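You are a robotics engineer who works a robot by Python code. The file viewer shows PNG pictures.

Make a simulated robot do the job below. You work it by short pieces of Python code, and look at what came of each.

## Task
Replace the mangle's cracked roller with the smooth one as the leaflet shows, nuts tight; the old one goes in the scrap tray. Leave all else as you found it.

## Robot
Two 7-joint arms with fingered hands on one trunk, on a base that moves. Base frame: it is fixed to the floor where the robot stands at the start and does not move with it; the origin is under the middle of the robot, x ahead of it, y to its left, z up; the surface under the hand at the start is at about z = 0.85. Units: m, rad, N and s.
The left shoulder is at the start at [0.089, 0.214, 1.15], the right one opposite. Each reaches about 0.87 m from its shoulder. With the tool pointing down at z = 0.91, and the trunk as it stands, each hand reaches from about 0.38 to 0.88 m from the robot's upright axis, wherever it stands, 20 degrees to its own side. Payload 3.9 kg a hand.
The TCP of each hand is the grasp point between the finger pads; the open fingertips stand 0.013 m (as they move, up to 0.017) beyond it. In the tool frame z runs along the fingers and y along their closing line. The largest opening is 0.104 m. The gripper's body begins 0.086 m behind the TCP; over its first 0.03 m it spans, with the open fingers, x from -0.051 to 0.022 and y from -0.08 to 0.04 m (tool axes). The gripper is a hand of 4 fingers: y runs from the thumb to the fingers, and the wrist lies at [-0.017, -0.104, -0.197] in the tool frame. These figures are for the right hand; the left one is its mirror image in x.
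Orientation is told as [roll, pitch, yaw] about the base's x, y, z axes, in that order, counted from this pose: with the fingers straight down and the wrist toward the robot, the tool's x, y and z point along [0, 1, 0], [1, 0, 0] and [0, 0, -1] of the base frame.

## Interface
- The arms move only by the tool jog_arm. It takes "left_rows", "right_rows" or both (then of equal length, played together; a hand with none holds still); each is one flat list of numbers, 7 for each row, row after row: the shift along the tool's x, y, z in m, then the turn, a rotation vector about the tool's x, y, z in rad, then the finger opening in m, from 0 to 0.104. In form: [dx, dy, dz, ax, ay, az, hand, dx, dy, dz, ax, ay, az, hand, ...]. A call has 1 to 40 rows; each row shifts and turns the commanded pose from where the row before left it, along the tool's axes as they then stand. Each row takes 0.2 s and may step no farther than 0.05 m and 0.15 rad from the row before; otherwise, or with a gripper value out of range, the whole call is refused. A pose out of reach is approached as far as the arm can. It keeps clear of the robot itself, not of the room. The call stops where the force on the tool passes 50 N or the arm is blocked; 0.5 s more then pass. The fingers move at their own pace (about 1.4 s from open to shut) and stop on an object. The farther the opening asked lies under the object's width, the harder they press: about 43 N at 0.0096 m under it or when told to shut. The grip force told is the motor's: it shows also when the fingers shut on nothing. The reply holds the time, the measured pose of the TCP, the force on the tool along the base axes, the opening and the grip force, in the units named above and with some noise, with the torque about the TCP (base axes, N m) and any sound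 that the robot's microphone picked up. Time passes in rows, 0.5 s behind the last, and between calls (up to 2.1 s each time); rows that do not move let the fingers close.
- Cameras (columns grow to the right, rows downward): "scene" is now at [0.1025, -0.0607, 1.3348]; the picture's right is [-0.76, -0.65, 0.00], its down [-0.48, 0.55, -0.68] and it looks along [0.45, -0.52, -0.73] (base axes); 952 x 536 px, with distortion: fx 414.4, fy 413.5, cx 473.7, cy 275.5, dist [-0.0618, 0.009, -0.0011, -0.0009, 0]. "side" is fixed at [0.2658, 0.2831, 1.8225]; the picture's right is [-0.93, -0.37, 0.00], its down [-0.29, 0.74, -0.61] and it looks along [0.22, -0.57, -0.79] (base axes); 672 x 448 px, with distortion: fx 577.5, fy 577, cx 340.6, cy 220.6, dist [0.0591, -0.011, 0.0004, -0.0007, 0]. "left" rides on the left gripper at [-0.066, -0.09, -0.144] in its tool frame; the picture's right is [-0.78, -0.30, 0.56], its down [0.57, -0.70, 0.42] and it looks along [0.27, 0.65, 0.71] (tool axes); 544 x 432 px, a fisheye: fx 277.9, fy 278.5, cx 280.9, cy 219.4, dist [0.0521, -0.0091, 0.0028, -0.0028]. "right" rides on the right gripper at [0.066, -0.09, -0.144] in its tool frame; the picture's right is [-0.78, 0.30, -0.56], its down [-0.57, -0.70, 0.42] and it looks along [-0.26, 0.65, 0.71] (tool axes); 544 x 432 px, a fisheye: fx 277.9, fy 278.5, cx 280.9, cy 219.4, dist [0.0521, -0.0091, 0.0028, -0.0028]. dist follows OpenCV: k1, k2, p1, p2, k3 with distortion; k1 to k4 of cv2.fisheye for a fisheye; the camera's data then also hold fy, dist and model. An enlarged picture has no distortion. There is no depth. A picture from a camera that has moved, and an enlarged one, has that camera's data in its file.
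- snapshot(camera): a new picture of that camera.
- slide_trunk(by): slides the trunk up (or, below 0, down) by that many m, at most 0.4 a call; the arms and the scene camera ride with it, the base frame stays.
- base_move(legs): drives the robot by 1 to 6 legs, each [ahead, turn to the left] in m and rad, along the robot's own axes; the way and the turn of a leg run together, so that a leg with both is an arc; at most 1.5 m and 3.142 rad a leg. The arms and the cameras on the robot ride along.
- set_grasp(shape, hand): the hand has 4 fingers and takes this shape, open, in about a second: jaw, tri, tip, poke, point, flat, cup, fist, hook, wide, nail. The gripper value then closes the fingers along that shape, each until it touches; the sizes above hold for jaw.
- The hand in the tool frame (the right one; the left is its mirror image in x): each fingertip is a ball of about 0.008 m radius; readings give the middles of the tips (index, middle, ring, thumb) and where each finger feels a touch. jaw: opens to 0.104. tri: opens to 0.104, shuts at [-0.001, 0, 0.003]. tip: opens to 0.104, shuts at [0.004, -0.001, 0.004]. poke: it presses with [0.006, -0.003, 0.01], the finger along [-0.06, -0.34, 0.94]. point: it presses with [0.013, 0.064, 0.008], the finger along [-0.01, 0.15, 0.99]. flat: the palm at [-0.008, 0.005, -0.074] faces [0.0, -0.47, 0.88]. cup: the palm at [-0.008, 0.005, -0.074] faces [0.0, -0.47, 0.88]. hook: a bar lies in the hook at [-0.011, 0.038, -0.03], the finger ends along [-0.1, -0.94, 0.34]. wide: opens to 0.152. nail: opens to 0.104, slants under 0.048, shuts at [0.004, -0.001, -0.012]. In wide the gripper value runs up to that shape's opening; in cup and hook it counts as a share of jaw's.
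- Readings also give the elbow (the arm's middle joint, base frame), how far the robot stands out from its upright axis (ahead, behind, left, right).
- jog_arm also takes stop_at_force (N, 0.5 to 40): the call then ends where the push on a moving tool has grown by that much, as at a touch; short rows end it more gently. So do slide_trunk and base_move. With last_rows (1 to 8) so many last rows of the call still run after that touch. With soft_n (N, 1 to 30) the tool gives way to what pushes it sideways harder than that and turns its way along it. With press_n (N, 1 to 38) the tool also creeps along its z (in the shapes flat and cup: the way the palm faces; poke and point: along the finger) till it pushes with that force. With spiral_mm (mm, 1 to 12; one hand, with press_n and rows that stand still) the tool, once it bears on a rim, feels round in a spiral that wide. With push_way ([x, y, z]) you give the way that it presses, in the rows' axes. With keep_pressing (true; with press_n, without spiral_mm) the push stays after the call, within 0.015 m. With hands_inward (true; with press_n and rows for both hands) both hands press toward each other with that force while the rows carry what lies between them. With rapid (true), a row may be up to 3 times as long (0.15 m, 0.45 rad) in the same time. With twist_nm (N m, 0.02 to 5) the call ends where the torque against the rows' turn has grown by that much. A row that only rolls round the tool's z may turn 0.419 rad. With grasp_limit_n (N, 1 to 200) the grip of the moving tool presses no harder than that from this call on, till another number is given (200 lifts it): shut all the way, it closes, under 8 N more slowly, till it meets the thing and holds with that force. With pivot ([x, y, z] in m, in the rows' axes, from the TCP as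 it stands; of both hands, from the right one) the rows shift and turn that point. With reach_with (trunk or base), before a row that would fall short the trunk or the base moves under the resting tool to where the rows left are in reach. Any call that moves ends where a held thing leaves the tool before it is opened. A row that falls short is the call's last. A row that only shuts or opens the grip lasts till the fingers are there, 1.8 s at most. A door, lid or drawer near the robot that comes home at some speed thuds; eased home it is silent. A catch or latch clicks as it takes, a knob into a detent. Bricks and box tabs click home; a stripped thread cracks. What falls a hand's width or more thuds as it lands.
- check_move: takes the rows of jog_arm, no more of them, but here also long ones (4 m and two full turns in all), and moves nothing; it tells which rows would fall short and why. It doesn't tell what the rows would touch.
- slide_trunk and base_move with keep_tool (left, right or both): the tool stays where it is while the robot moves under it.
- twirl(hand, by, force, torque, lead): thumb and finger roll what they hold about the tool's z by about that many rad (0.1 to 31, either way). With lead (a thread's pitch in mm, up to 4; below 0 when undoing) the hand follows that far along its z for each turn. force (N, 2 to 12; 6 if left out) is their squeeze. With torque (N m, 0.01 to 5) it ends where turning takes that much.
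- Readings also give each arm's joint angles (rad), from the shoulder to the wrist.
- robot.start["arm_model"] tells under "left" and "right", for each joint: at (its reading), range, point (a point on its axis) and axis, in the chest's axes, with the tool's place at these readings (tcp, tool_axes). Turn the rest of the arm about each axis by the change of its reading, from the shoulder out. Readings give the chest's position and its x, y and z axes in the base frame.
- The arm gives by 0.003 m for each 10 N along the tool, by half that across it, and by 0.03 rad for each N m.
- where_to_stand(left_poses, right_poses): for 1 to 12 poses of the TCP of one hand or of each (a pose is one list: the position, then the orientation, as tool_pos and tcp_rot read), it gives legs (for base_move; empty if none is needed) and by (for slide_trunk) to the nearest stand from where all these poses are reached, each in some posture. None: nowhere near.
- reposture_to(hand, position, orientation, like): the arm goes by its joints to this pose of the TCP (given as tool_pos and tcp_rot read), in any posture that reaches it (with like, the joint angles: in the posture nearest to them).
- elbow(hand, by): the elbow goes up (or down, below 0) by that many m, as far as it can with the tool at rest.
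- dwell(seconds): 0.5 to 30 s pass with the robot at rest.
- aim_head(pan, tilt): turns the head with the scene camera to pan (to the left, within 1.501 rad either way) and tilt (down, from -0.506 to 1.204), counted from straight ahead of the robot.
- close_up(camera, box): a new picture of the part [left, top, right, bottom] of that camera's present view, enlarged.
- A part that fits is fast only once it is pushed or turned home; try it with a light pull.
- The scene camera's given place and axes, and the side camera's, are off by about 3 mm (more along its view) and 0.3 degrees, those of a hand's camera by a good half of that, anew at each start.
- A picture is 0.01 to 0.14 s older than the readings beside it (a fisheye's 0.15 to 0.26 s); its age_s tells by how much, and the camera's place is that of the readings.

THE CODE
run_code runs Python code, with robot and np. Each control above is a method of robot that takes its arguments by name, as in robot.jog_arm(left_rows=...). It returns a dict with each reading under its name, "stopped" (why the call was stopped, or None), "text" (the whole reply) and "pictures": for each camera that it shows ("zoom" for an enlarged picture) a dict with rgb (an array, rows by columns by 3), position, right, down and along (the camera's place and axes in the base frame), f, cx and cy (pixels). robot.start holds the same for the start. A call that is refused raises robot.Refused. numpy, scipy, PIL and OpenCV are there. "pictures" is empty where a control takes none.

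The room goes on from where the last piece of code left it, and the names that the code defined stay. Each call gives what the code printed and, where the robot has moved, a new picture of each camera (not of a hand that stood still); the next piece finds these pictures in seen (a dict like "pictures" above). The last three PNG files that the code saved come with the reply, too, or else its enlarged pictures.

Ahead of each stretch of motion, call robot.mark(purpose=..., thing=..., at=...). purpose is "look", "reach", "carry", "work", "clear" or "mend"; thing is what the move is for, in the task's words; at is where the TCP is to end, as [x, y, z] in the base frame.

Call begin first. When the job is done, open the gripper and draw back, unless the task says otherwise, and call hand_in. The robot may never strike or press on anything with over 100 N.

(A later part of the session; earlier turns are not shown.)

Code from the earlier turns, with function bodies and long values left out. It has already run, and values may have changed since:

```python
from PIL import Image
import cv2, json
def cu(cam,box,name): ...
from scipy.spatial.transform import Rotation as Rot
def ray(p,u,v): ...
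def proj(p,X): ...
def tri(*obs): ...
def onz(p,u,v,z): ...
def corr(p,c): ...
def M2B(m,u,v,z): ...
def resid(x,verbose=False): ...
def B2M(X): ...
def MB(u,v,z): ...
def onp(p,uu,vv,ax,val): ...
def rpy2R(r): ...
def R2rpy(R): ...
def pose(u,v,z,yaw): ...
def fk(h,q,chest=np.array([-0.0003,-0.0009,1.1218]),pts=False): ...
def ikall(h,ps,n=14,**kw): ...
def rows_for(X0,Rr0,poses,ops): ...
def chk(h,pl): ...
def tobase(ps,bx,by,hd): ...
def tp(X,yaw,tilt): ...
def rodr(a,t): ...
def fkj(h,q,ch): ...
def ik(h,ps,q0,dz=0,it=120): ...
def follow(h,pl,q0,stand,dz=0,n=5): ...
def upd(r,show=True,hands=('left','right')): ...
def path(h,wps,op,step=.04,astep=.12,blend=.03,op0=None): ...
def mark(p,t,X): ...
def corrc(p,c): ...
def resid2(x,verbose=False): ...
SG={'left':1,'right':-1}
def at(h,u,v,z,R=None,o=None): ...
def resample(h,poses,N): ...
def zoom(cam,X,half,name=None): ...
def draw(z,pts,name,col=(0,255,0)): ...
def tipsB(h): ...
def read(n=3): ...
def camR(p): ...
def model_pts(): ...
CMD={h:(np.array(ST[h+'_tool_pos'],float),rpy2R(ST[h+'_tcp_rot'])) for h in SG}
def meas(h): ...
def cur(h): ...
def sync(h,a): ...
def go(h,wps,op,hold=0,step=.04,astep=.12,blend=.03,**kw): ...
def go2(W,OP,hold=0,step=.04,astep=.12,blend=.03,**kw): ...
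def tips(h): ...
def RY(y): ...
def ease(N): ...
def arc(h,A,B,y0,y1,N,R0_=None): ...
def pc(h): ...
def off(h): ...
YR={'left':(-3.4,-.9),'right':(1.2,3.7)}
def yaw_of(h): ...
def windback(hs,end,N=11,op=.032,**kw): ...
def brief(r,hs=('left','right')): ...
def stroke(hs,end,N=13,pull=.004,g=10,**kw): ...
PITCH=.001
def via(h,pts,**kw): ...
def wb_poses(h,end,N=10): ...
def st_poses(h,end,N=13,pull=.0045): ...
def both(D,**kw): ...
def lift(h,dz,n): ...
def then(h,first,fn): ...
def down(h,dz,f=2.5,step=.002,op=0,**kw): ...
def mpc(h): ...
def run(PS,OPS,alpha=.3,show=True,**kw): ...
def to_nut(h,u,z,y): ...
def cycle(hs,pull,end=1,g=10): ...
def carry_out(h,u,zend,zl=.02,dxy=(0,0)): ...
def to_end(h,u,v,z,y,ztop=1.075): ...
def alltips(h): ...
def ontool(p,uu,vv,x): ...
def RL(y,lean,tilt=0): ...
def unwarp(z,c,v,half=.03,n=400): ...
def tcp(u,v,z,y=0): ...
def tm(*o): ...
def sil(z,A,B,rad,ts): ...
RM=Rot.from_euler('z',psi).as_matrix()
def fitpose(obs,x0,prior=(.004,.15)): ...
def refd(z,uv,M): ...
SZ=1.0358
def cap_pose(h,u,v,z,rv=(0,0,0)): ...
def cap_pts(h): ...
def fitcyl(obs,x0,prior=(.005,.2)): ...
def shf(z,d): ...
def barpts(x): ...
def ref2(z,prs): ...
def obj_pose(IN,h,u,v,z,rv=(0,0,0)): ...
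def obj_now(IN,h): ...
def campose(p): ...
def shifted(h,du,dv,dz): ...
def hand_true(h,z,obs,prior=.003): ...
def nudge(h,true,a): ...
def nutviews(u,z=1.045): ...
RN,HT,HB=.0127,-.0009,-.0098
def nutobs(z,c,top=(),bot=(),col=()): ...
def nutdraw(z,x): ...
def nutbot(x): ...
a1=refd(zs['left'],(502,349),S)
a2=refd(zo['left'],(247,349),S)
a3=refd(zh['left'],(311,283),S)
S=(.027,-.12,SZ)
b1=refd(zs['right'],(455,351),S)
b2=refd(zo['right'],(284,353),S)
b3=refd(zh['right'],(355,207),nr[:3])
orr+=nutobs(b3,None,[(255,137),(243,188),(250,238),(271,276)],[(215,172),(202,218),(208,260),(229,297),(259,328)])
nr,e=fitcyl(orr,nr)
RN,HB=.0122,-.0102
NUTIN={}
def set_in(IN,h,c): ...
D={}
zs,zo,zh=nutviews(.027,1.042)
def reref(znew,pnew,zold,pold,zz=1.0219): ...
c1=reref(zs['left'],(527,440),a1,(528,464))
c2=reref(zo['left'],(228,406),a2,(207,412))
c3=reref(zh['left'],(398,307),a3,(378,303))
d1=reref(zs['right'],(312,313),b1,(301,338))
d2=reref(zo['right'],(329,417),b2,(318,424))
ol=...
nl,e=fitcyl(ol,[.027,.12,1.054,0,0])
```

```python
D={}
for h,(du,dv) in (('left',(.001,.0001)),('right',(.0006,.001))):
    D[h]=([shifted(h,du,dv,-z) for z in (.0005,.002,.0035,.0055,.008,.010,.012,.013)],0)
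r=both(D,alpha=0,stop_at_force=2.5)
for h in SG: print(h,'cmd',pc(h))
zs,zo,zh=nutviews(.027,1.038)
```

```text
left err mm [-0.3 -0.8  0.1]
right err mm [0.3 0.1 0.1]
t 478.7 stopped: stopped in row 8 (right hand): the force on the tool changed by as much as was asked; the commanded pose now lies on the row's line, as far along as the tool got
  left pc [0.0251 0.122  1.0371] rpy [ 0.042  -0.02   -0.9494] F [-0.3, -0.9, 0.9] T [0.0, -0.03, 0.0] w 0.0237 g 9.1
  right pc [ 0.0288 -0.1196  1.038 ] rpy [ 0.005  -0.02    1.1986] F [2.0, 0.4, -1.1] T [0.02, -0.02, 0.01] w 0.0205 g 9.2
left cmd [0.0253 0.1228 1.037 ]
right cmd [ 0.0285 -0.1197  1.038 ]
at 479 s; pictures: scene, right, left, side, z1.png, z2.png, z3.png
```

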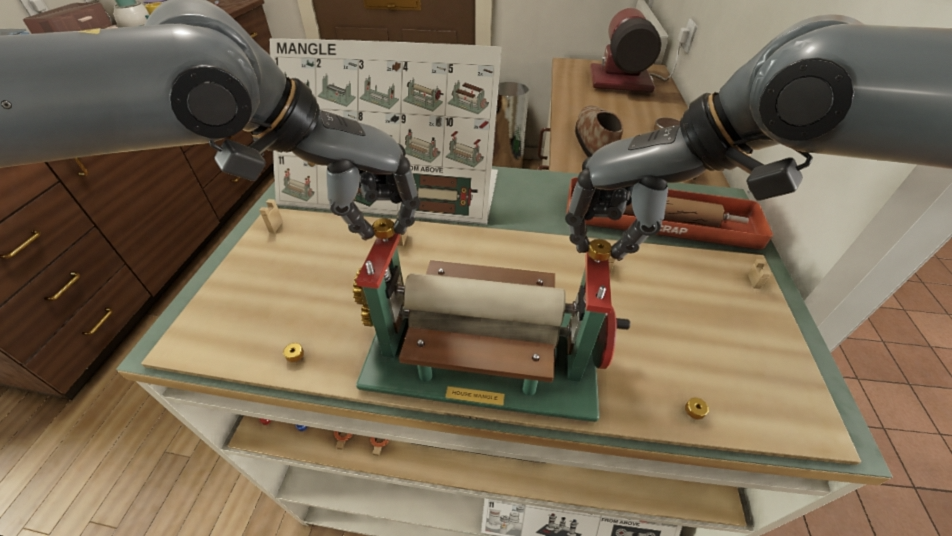

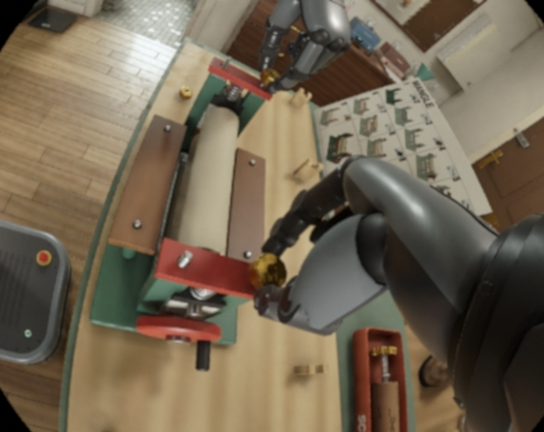

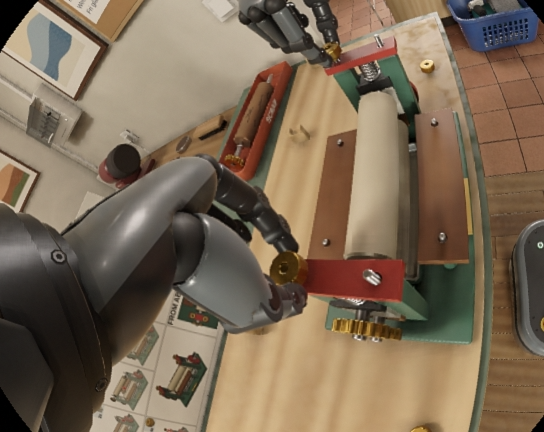

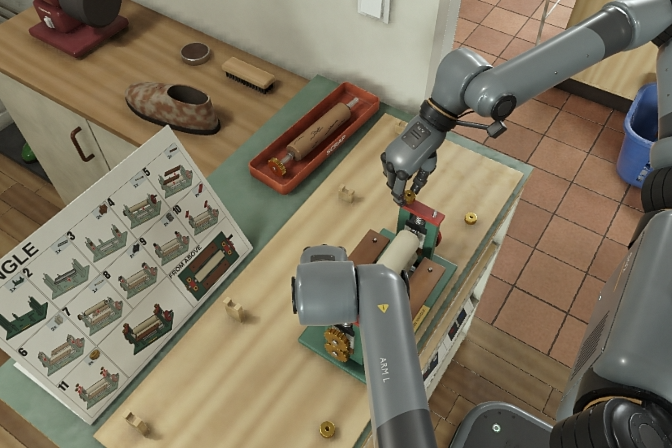

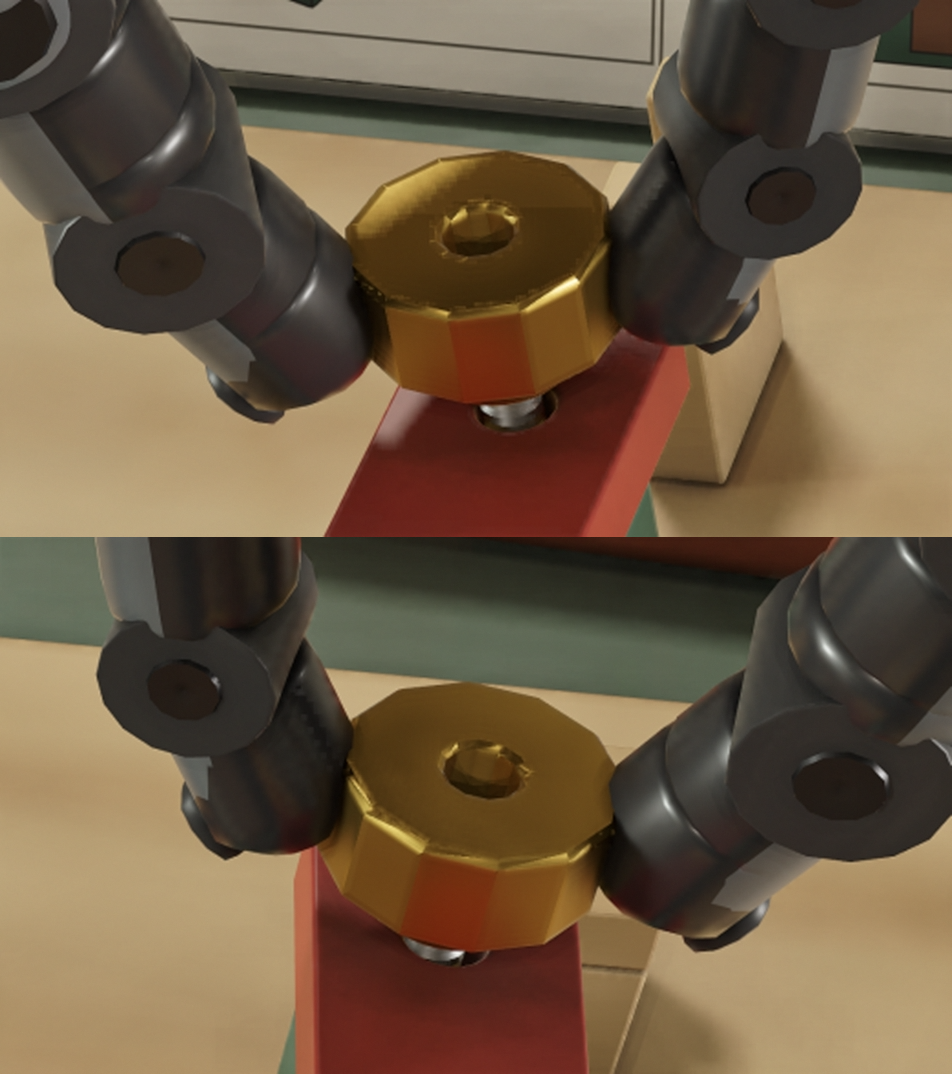

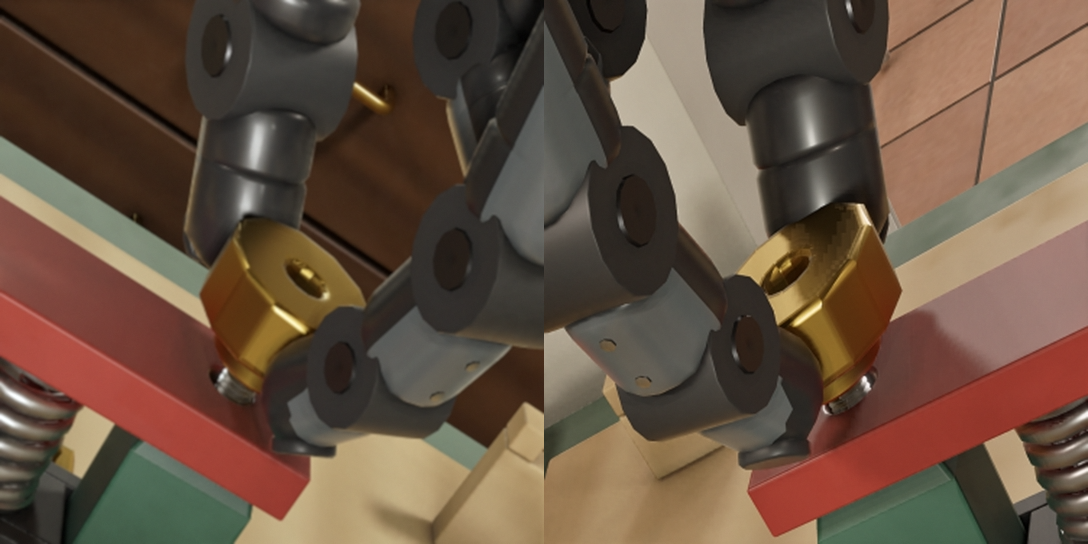

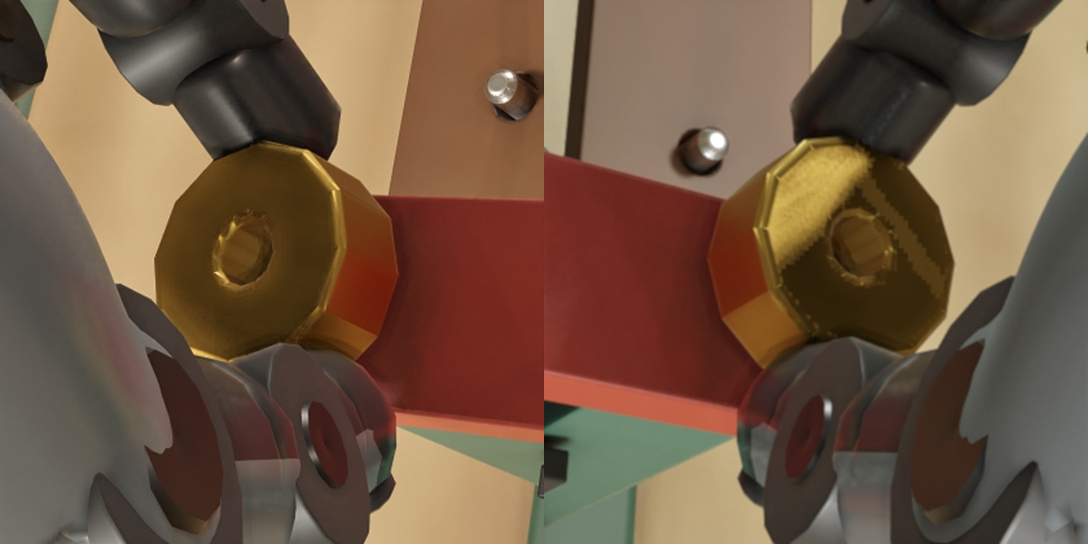

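```python
NUT={'left':np.array([.027,.1208]),'right':np.array([.0275,-.1201])};ZG={'left':1.037,'right':1.0372};TURN={'left':0.,'right':0.}
mark('work','brass nuts',MB(.027,-.12,1.037))
r=both({'right':(wb_poses('right',1),.032)},rapid=True,alpha=.15,show=False);brief(r,['right'])
def rigid(h,c,ang,N,dz=0):
    X,R=cur(h);C=MB(*c,0);out=[]
    for t in ease(N):
        Q=Rot.from_rotvec([0,0,ang*t]).as_matrix();out.append((C+Q@(X-C)+[0,0,dz*t],Q@R))
    return out
r=both({'right':([cur('right')]*2,0)},alpha=.15,grasp_limit_n=9,show=False);brief(r,['right'])
zs,zo,zh=nutviews(.027,1.036)
```

```text
right turns 0.00 pc [ 0.0277 -0.1202  1.0389] F [-0.7, -0.3, -0.4] Tz -0.02 w 0.0315 g 0.1 
right turns 0.00 pc [ 0.0274 -0.1199  1.0384] F [0.3, -0.65, 0.09] Tz -0.01 w 0.0199 g 9.1
at 485 s; pictures: scene, right, side, z1.png, z2.png, z3.png
```

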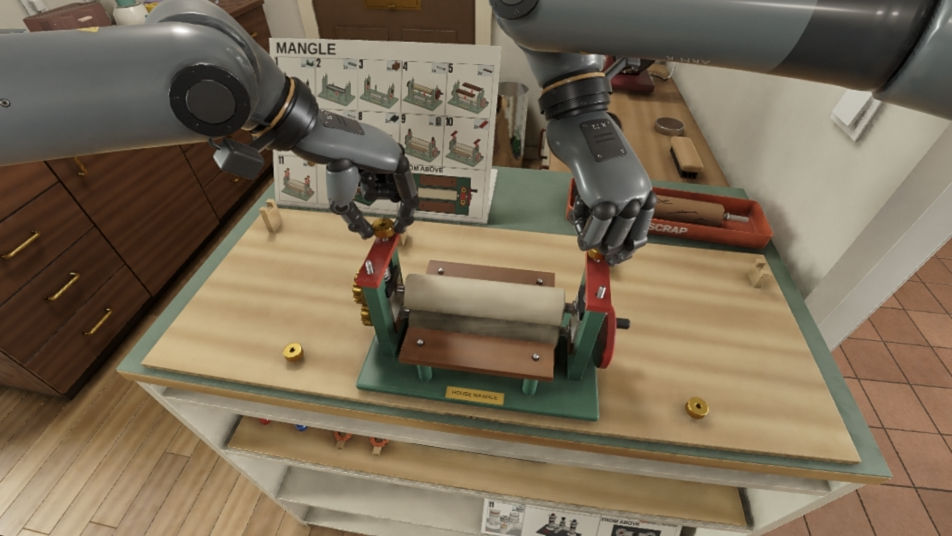

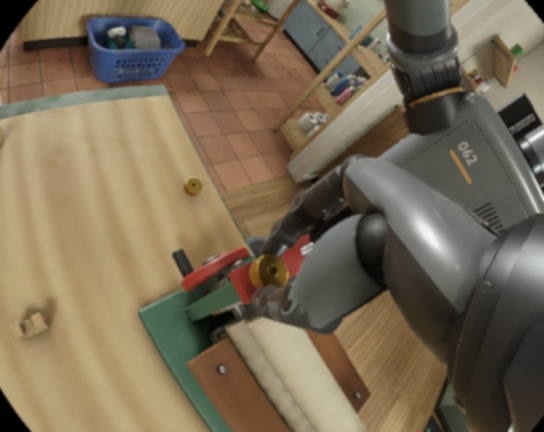

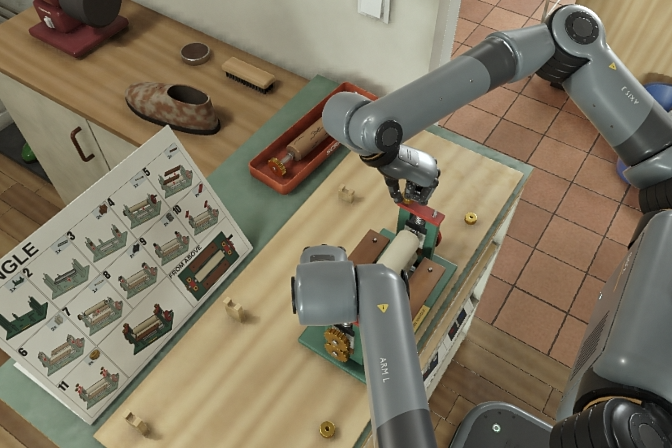

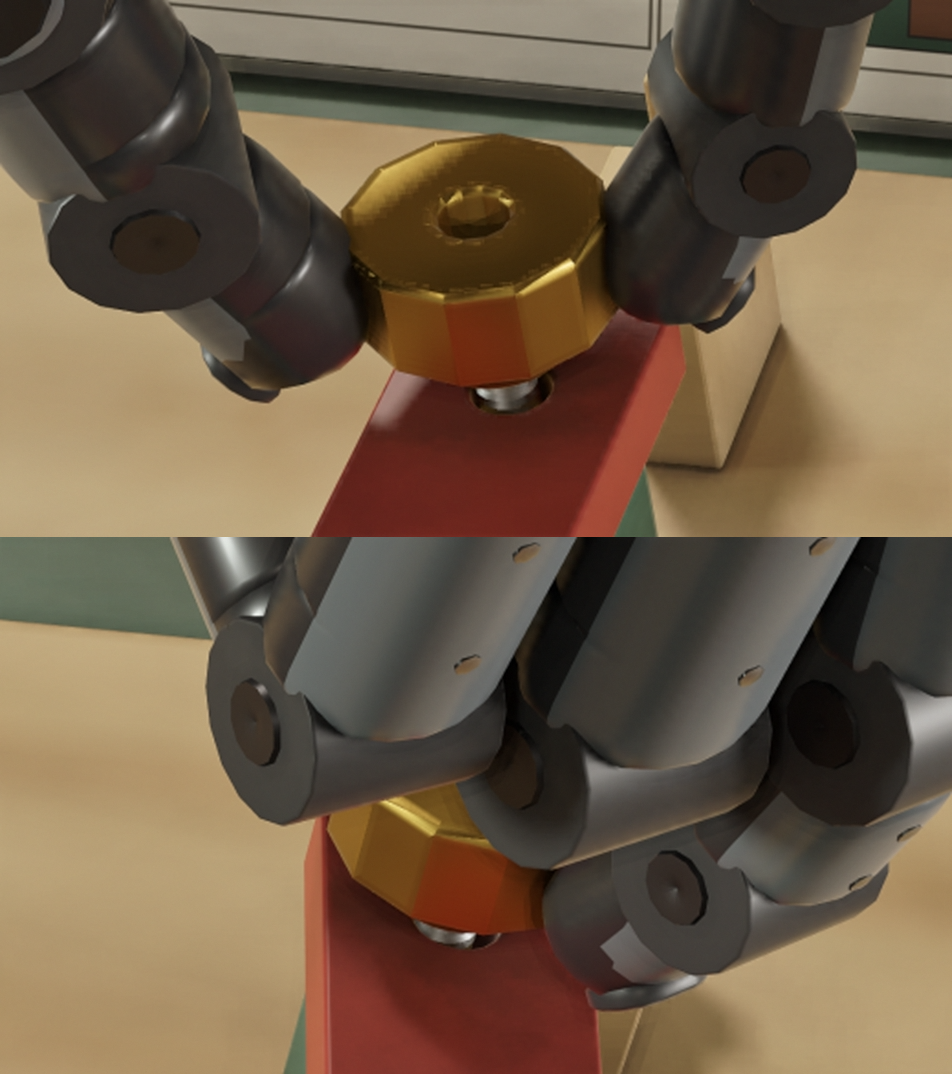

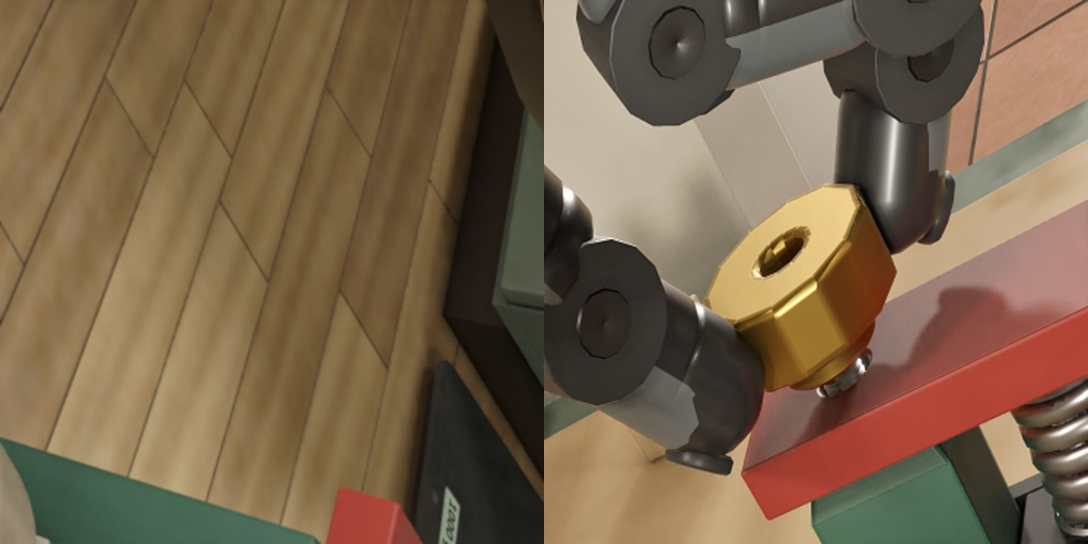

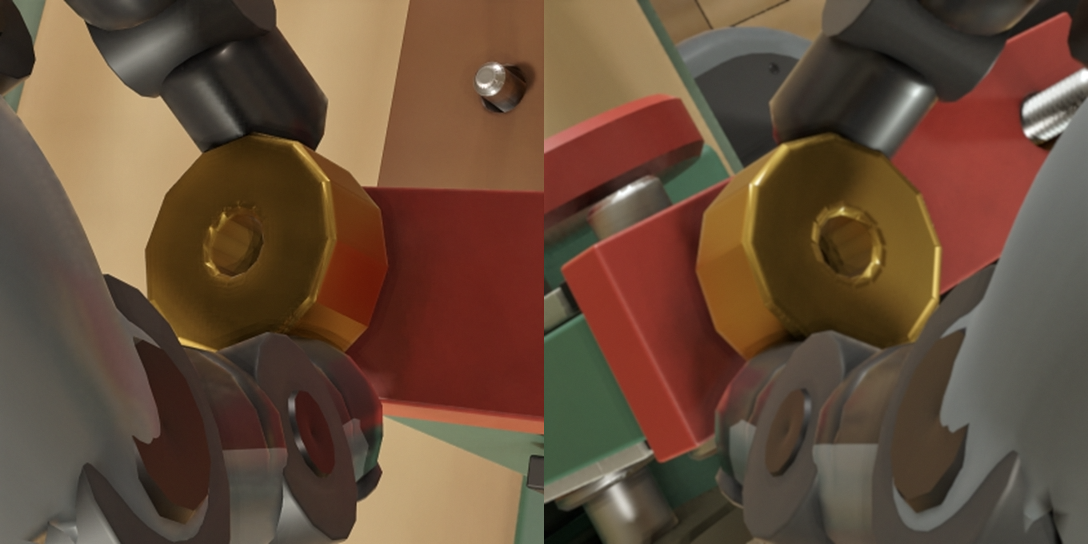

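```python
D={}
for h in SG:
    dy=YR[h][0]-yaw_of(h);P=rigid(h,NUT[h],dy,18);TURN[h]+=dy
    D[h]=([cur(h)]*2+P+[P[-1]],0)
keep={h:D[h][0][-1] for h in SG}
r=both(D,press_n=3,grasp_limit_n=9)
for h in SG:
    zz=mpc(h)[2];X,R=keep[h];CMD[h]=(np.array([X[0],X[1],cur(h)[0][2]]),R);print(h,pc(h))
zs,zo,zh=nutviews(.027,1.036)
```

```text
left err mm [-0.2  1.8 -0.3]
right err mm [-0.7  1.2 -0.4]
t 489.1 stopped: None
  left pc [0.0294 0.1221 1.0367] rpy [ 0.047  -0.015   2.8806] F [1.3, 0.5, 2.7] T [-0.01, 0.01, 0.03] w 0.0239 g 8.8
  right pc [ 0.0268 -0.119   1.0372] rpy [ 0.009  -0.005   1.2036] F [1.3, -1.2, 3.1] T [0.0, 0.03, 0.02] w 0.0195 g 9.5
left [0.0295 0.1203 1.0367]
right [ 0.0275 -0.1201  1.0372]
at 489 s; pictures: scene, right, left, side, z1.png, z2.png, z3.png
```

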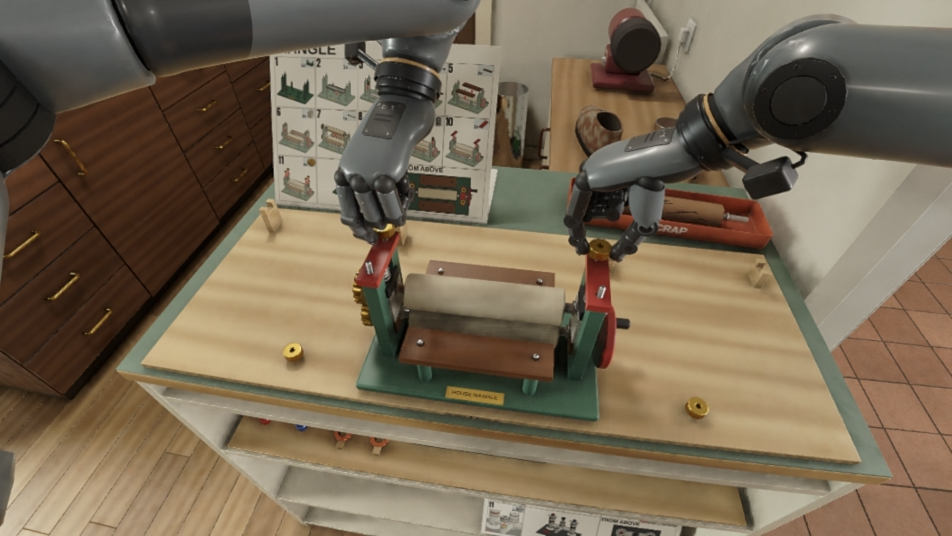

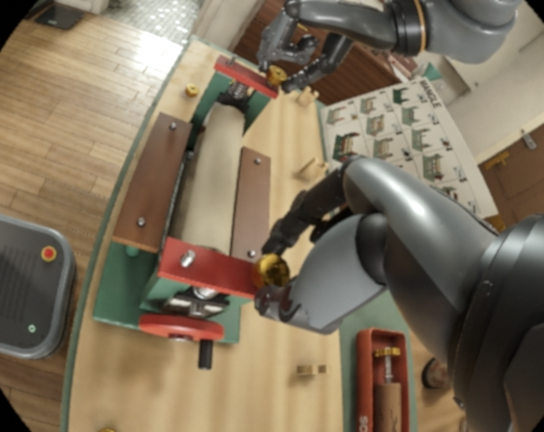

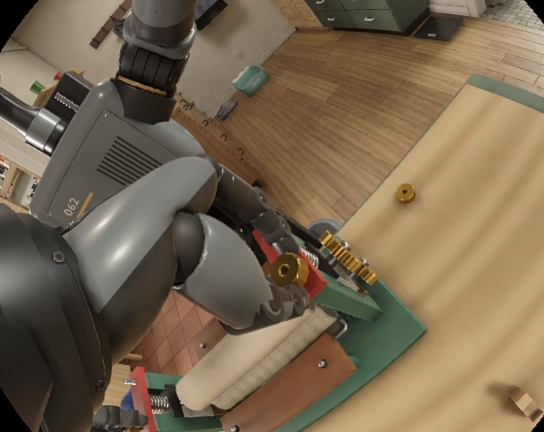

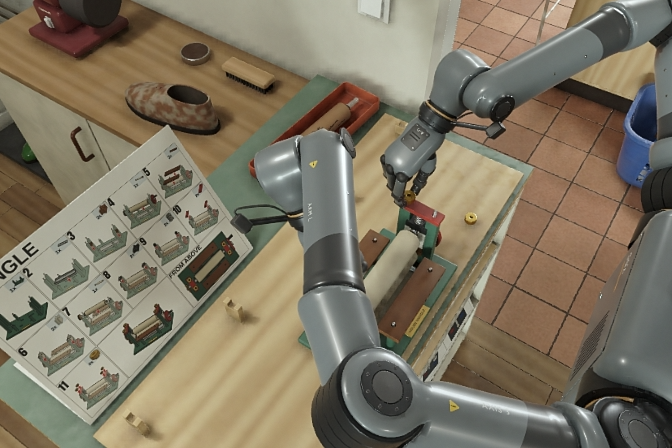

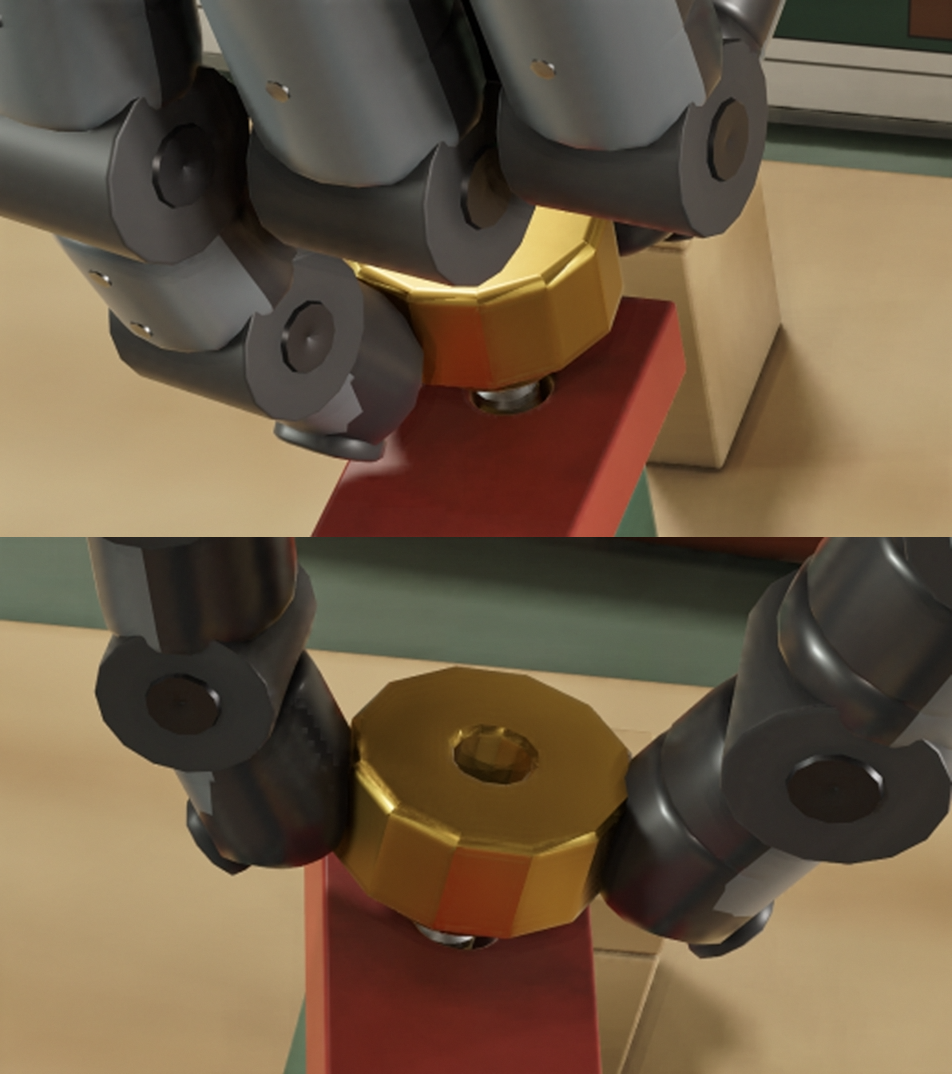

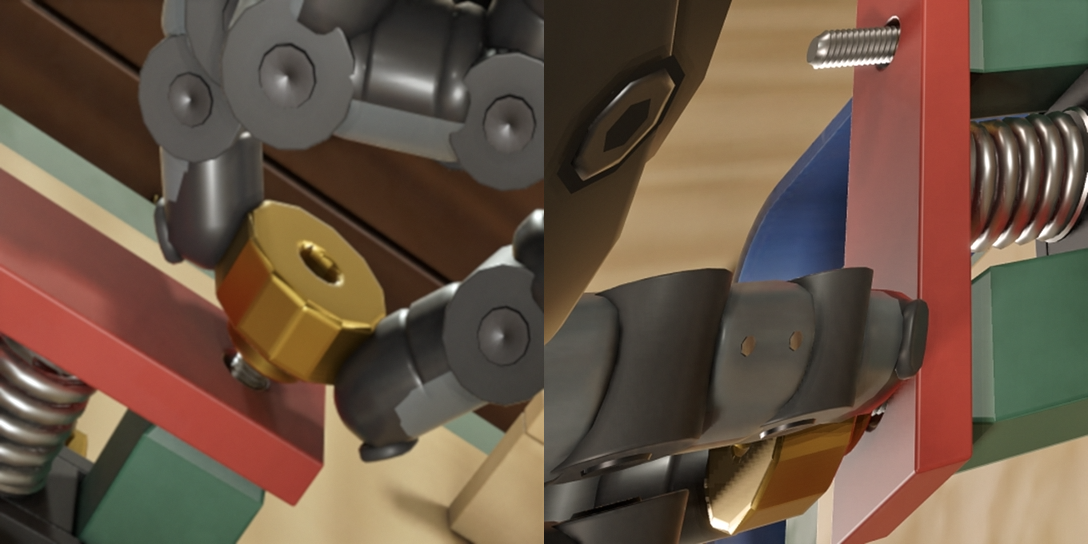

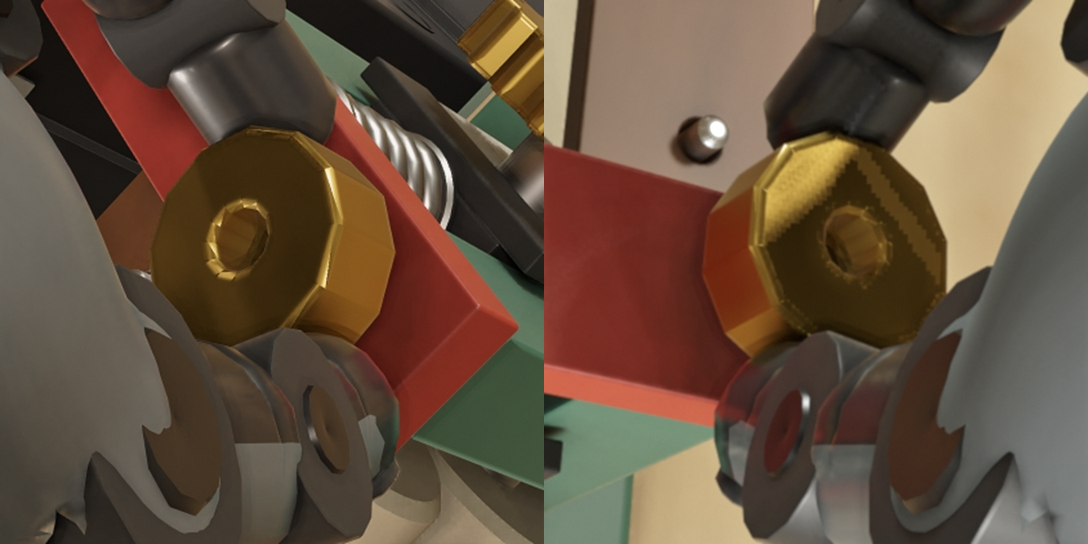

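```python
def tst_poses(h,N=12,push=.001,y1=None):
    y=yaw_of(h);y1=YR[h][0] if y1 is None else y1;dy=y1-y;c=np.array((*NUT[h],ZG[h]));ZG[h]=max(1.0333,ZG[h]+PITCH*dy/(2*np.pi));TURN[h]+=dy
    A=arc(h,c,np.array((*NUT[h],ZG[h])),y,y1,N,cur(h)[1])
    A=[(X-np.array([0,0,push*min(1,(k+1)/2)]),R) for k,(X,R) in enumerate(A)]
    return [cur(h)]+A+[A[-1]]
def tcycle(hs,g=9,push=.001,**kw):
    r=both({h:(wb_poses(h,1),.032) for h in hs},rapid=True,alpha=.15,show=False)
    if r['stopped']: print('WB',r['stopped']);return r
    r=both({h:(tst_poses(h,push=push),0) for h in hs},rapid=True,alpha=.05,grasp_limit_n=g,show=False,**kw)
    for h in hs: print('  z cmd %.4f'%pc(h)[2],end=' ');brief(r,[h])
    for ln in r['text'].split('\n'):
        if 'sound' in ln or 'heard' in ln or 'click' in ln or 'crack' in ln: print('  |',ln)
    return r
ZG={'left':1.0368,'right':1.0368}
mark('work','brass nuts',MB(.027,-.12,1.035))
for k in range(3):
    r=tcycle(['left','right'])
    if r['stopped']: break
zs,zo,zh=nutviews(.027,1.036)
```

```text
z cmd 1.0354 left turns -0.79 pc [0.0275 0.1205 1.0349] F [1.6, -1.1, 0.8] Tz 0.02 w 0.0209 g 9.2 
  z cmd 1.0354 right turns -0.80 pc [ 0.0283 -0.1195  1.0345] F [2.1, -1.5, 1.3] Tz 0.04 w 0.0204 g 8.9 
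  z cmd 1.0350 left turns -1.19 pc [0.03   0.123  1.0349] F [3.2, 1.1, 1.0] Tz 0.03 w 0.023 g 8.3 
  z cmd 1.0350 right turns -1.19 pc [ 0.028  -0.1177  1.0343] F [0.3, -3.1, 0.7] Tz 0.02 w 0.0192 g 9.0 
  z cmd 1.0346 left turns -1.58 pc [0.0273 0.1221 1.0343] F [4.3, 1.0, 0.4] Tz 0.01 w 0.0189 g 9.2 
  z cmd 1.0346 right turns -1.59 pc [ 0.028  -0.1183  1.0339] F [1.1, 0.2, 0.0] Tz 0.02 w 0.0197 g 9.1
at 512 s; pictures: scene, left, side, z1.png, z2.png, z3.png
```

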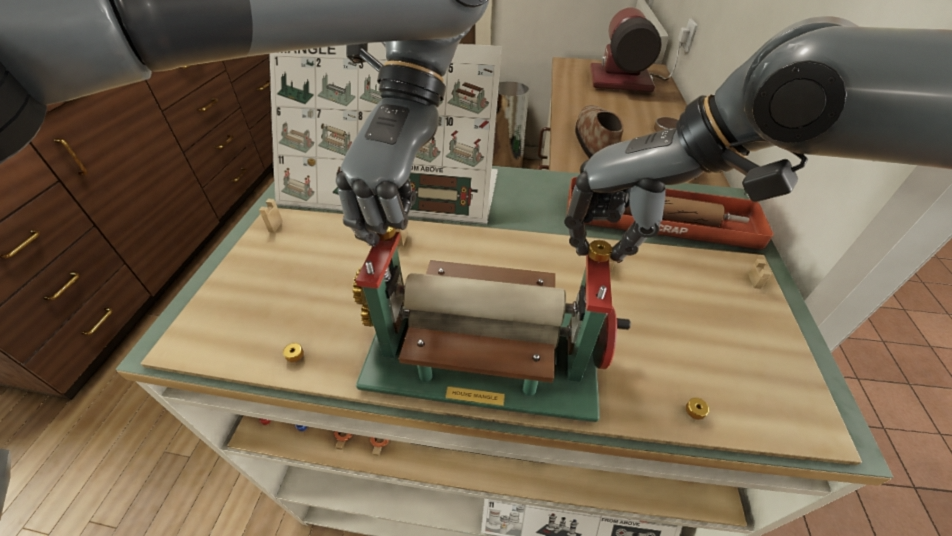

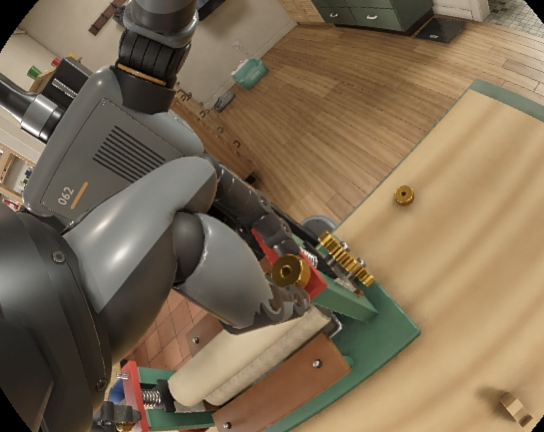

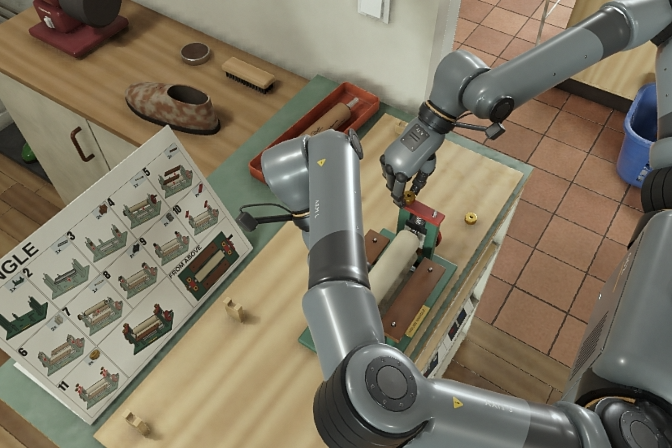

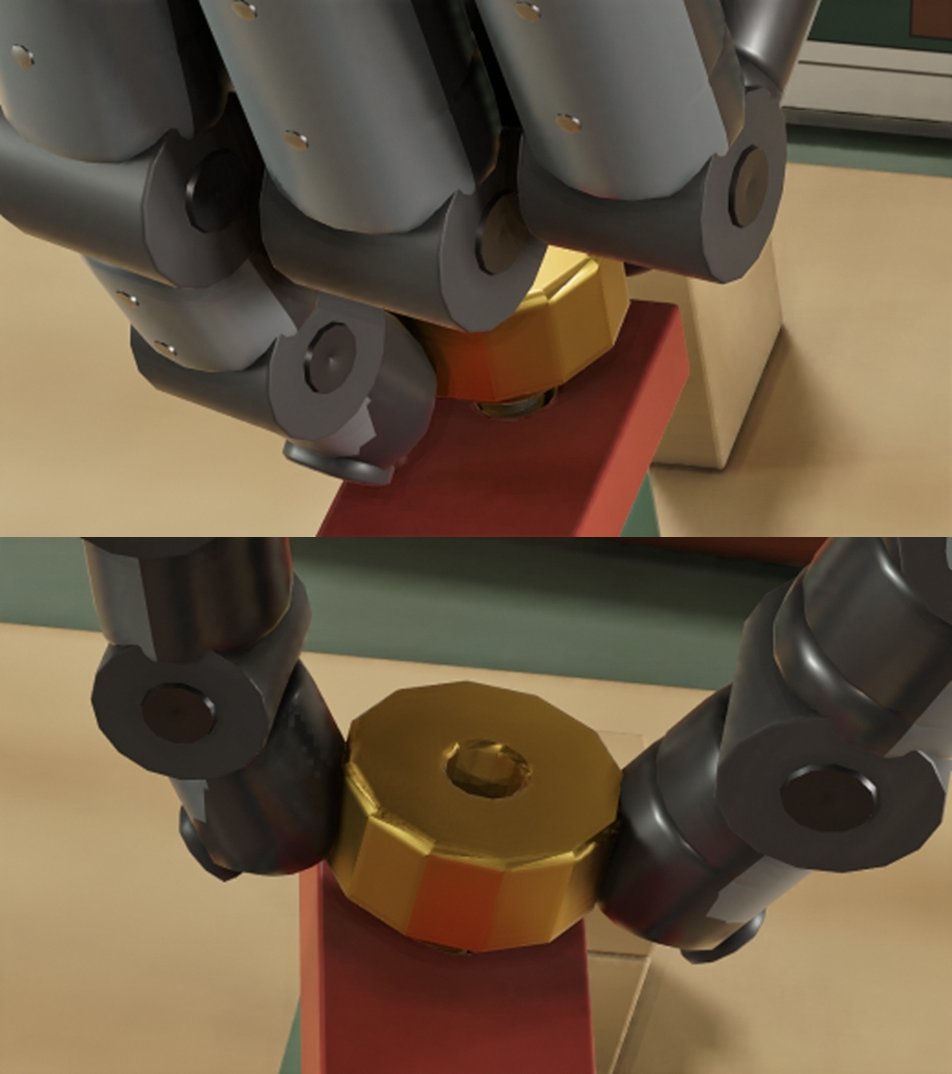

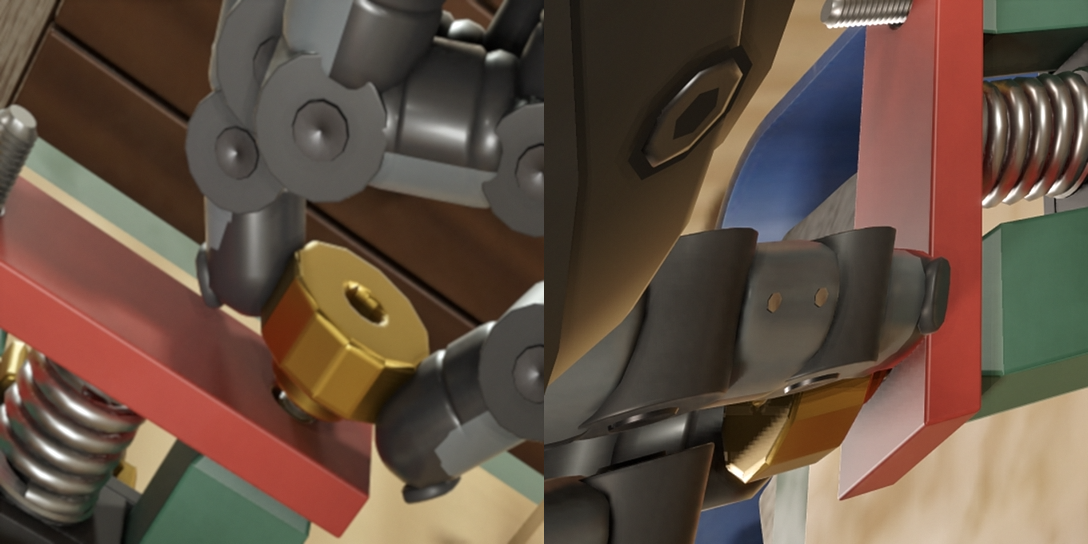

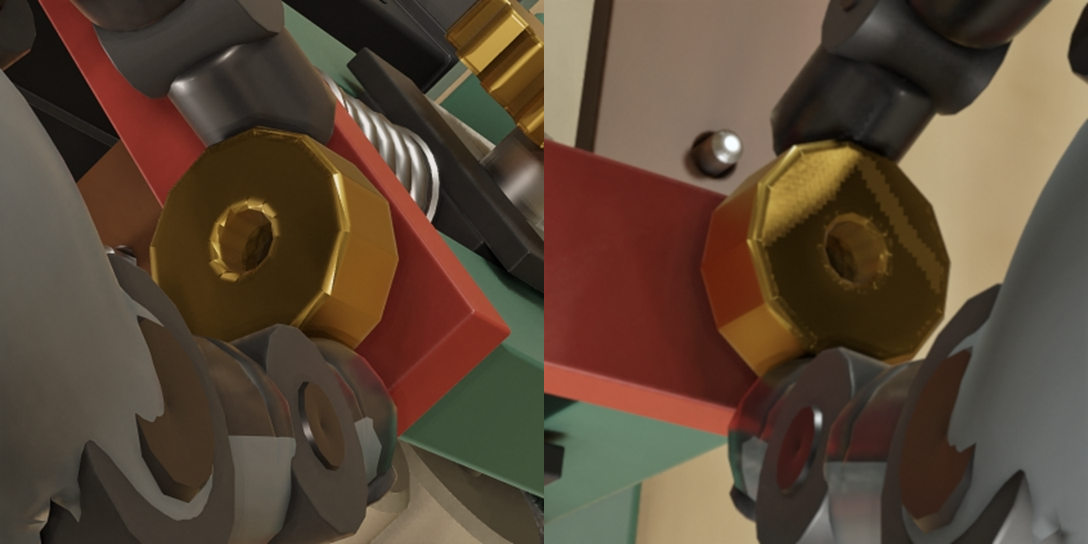

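```python
NUT['left']+=[.0009,.0002];NUT['right']+=[.0005,-.0003]
ZG={'left':1.0358,'right':1.0358}
for k in range(4):
    r=tcycle(['left','right'],push=.0005,twist_nm=.11)
    if r['stopped']: break
zs,zo,zh=nutviews(.027,1.034)
```

```text
z cmd 1.0350 left turns -1.98 pc [0.0265 0.1224 1.0367] F [1.8, -1.4, 1.7] Tz 0.04 w 0.0193 g 9.4 
  z cmd 1.0349 right turns -1.99 pc [ 0.0269 -0.1194  1.0343] F [-0.3, 2.4, 0.1] Tz 0.05 w 0.018 g 9.0 
  z cmd 1.0345 left turns -2.38 pc [0.0275 0.1217 1.0351] F [0.3, 0.1, -0.3] Tz 0.05 w 0.0199 g 9.1 
  z cmd 1.0345 right turns -2.39 pc [ 0.0278 -0.1189  1.0354] F [-0.7, 1.8, 2.4] Tz -0.01 w 0.0188 g 9.0 
  z cmd 1.0342 left turns -2.78 pc [0.0278 0.1198 1.0355] F [2.5, -1.7, -0.8] Tz 0.01 w 0.0189 g 8.6 
  z cmd 1.0341 right turns -2.79 pc [ 0.0271 -0.1193  1.0342] F [-3.5, 1.3, 0.0] Tz 0.0 w 0.0195 g 8.5 
  z cmd 1.0338 left turns -3.18 pc [0.0281 0.1198 1.0353] F [0.5, 1.9, -0.3] Tz 0.04 w 0.0181 g 9.1 
  z cmd 1.0338 right turns -3.18 pc [ 0.0254 -0.1186  1.0354] F [-4.0, 1.4, 0.6] Tz 0.0 w 0.02 g 8.6
at 545 s; pictures: scene, side, z1.png, z2.png, z3.png
```

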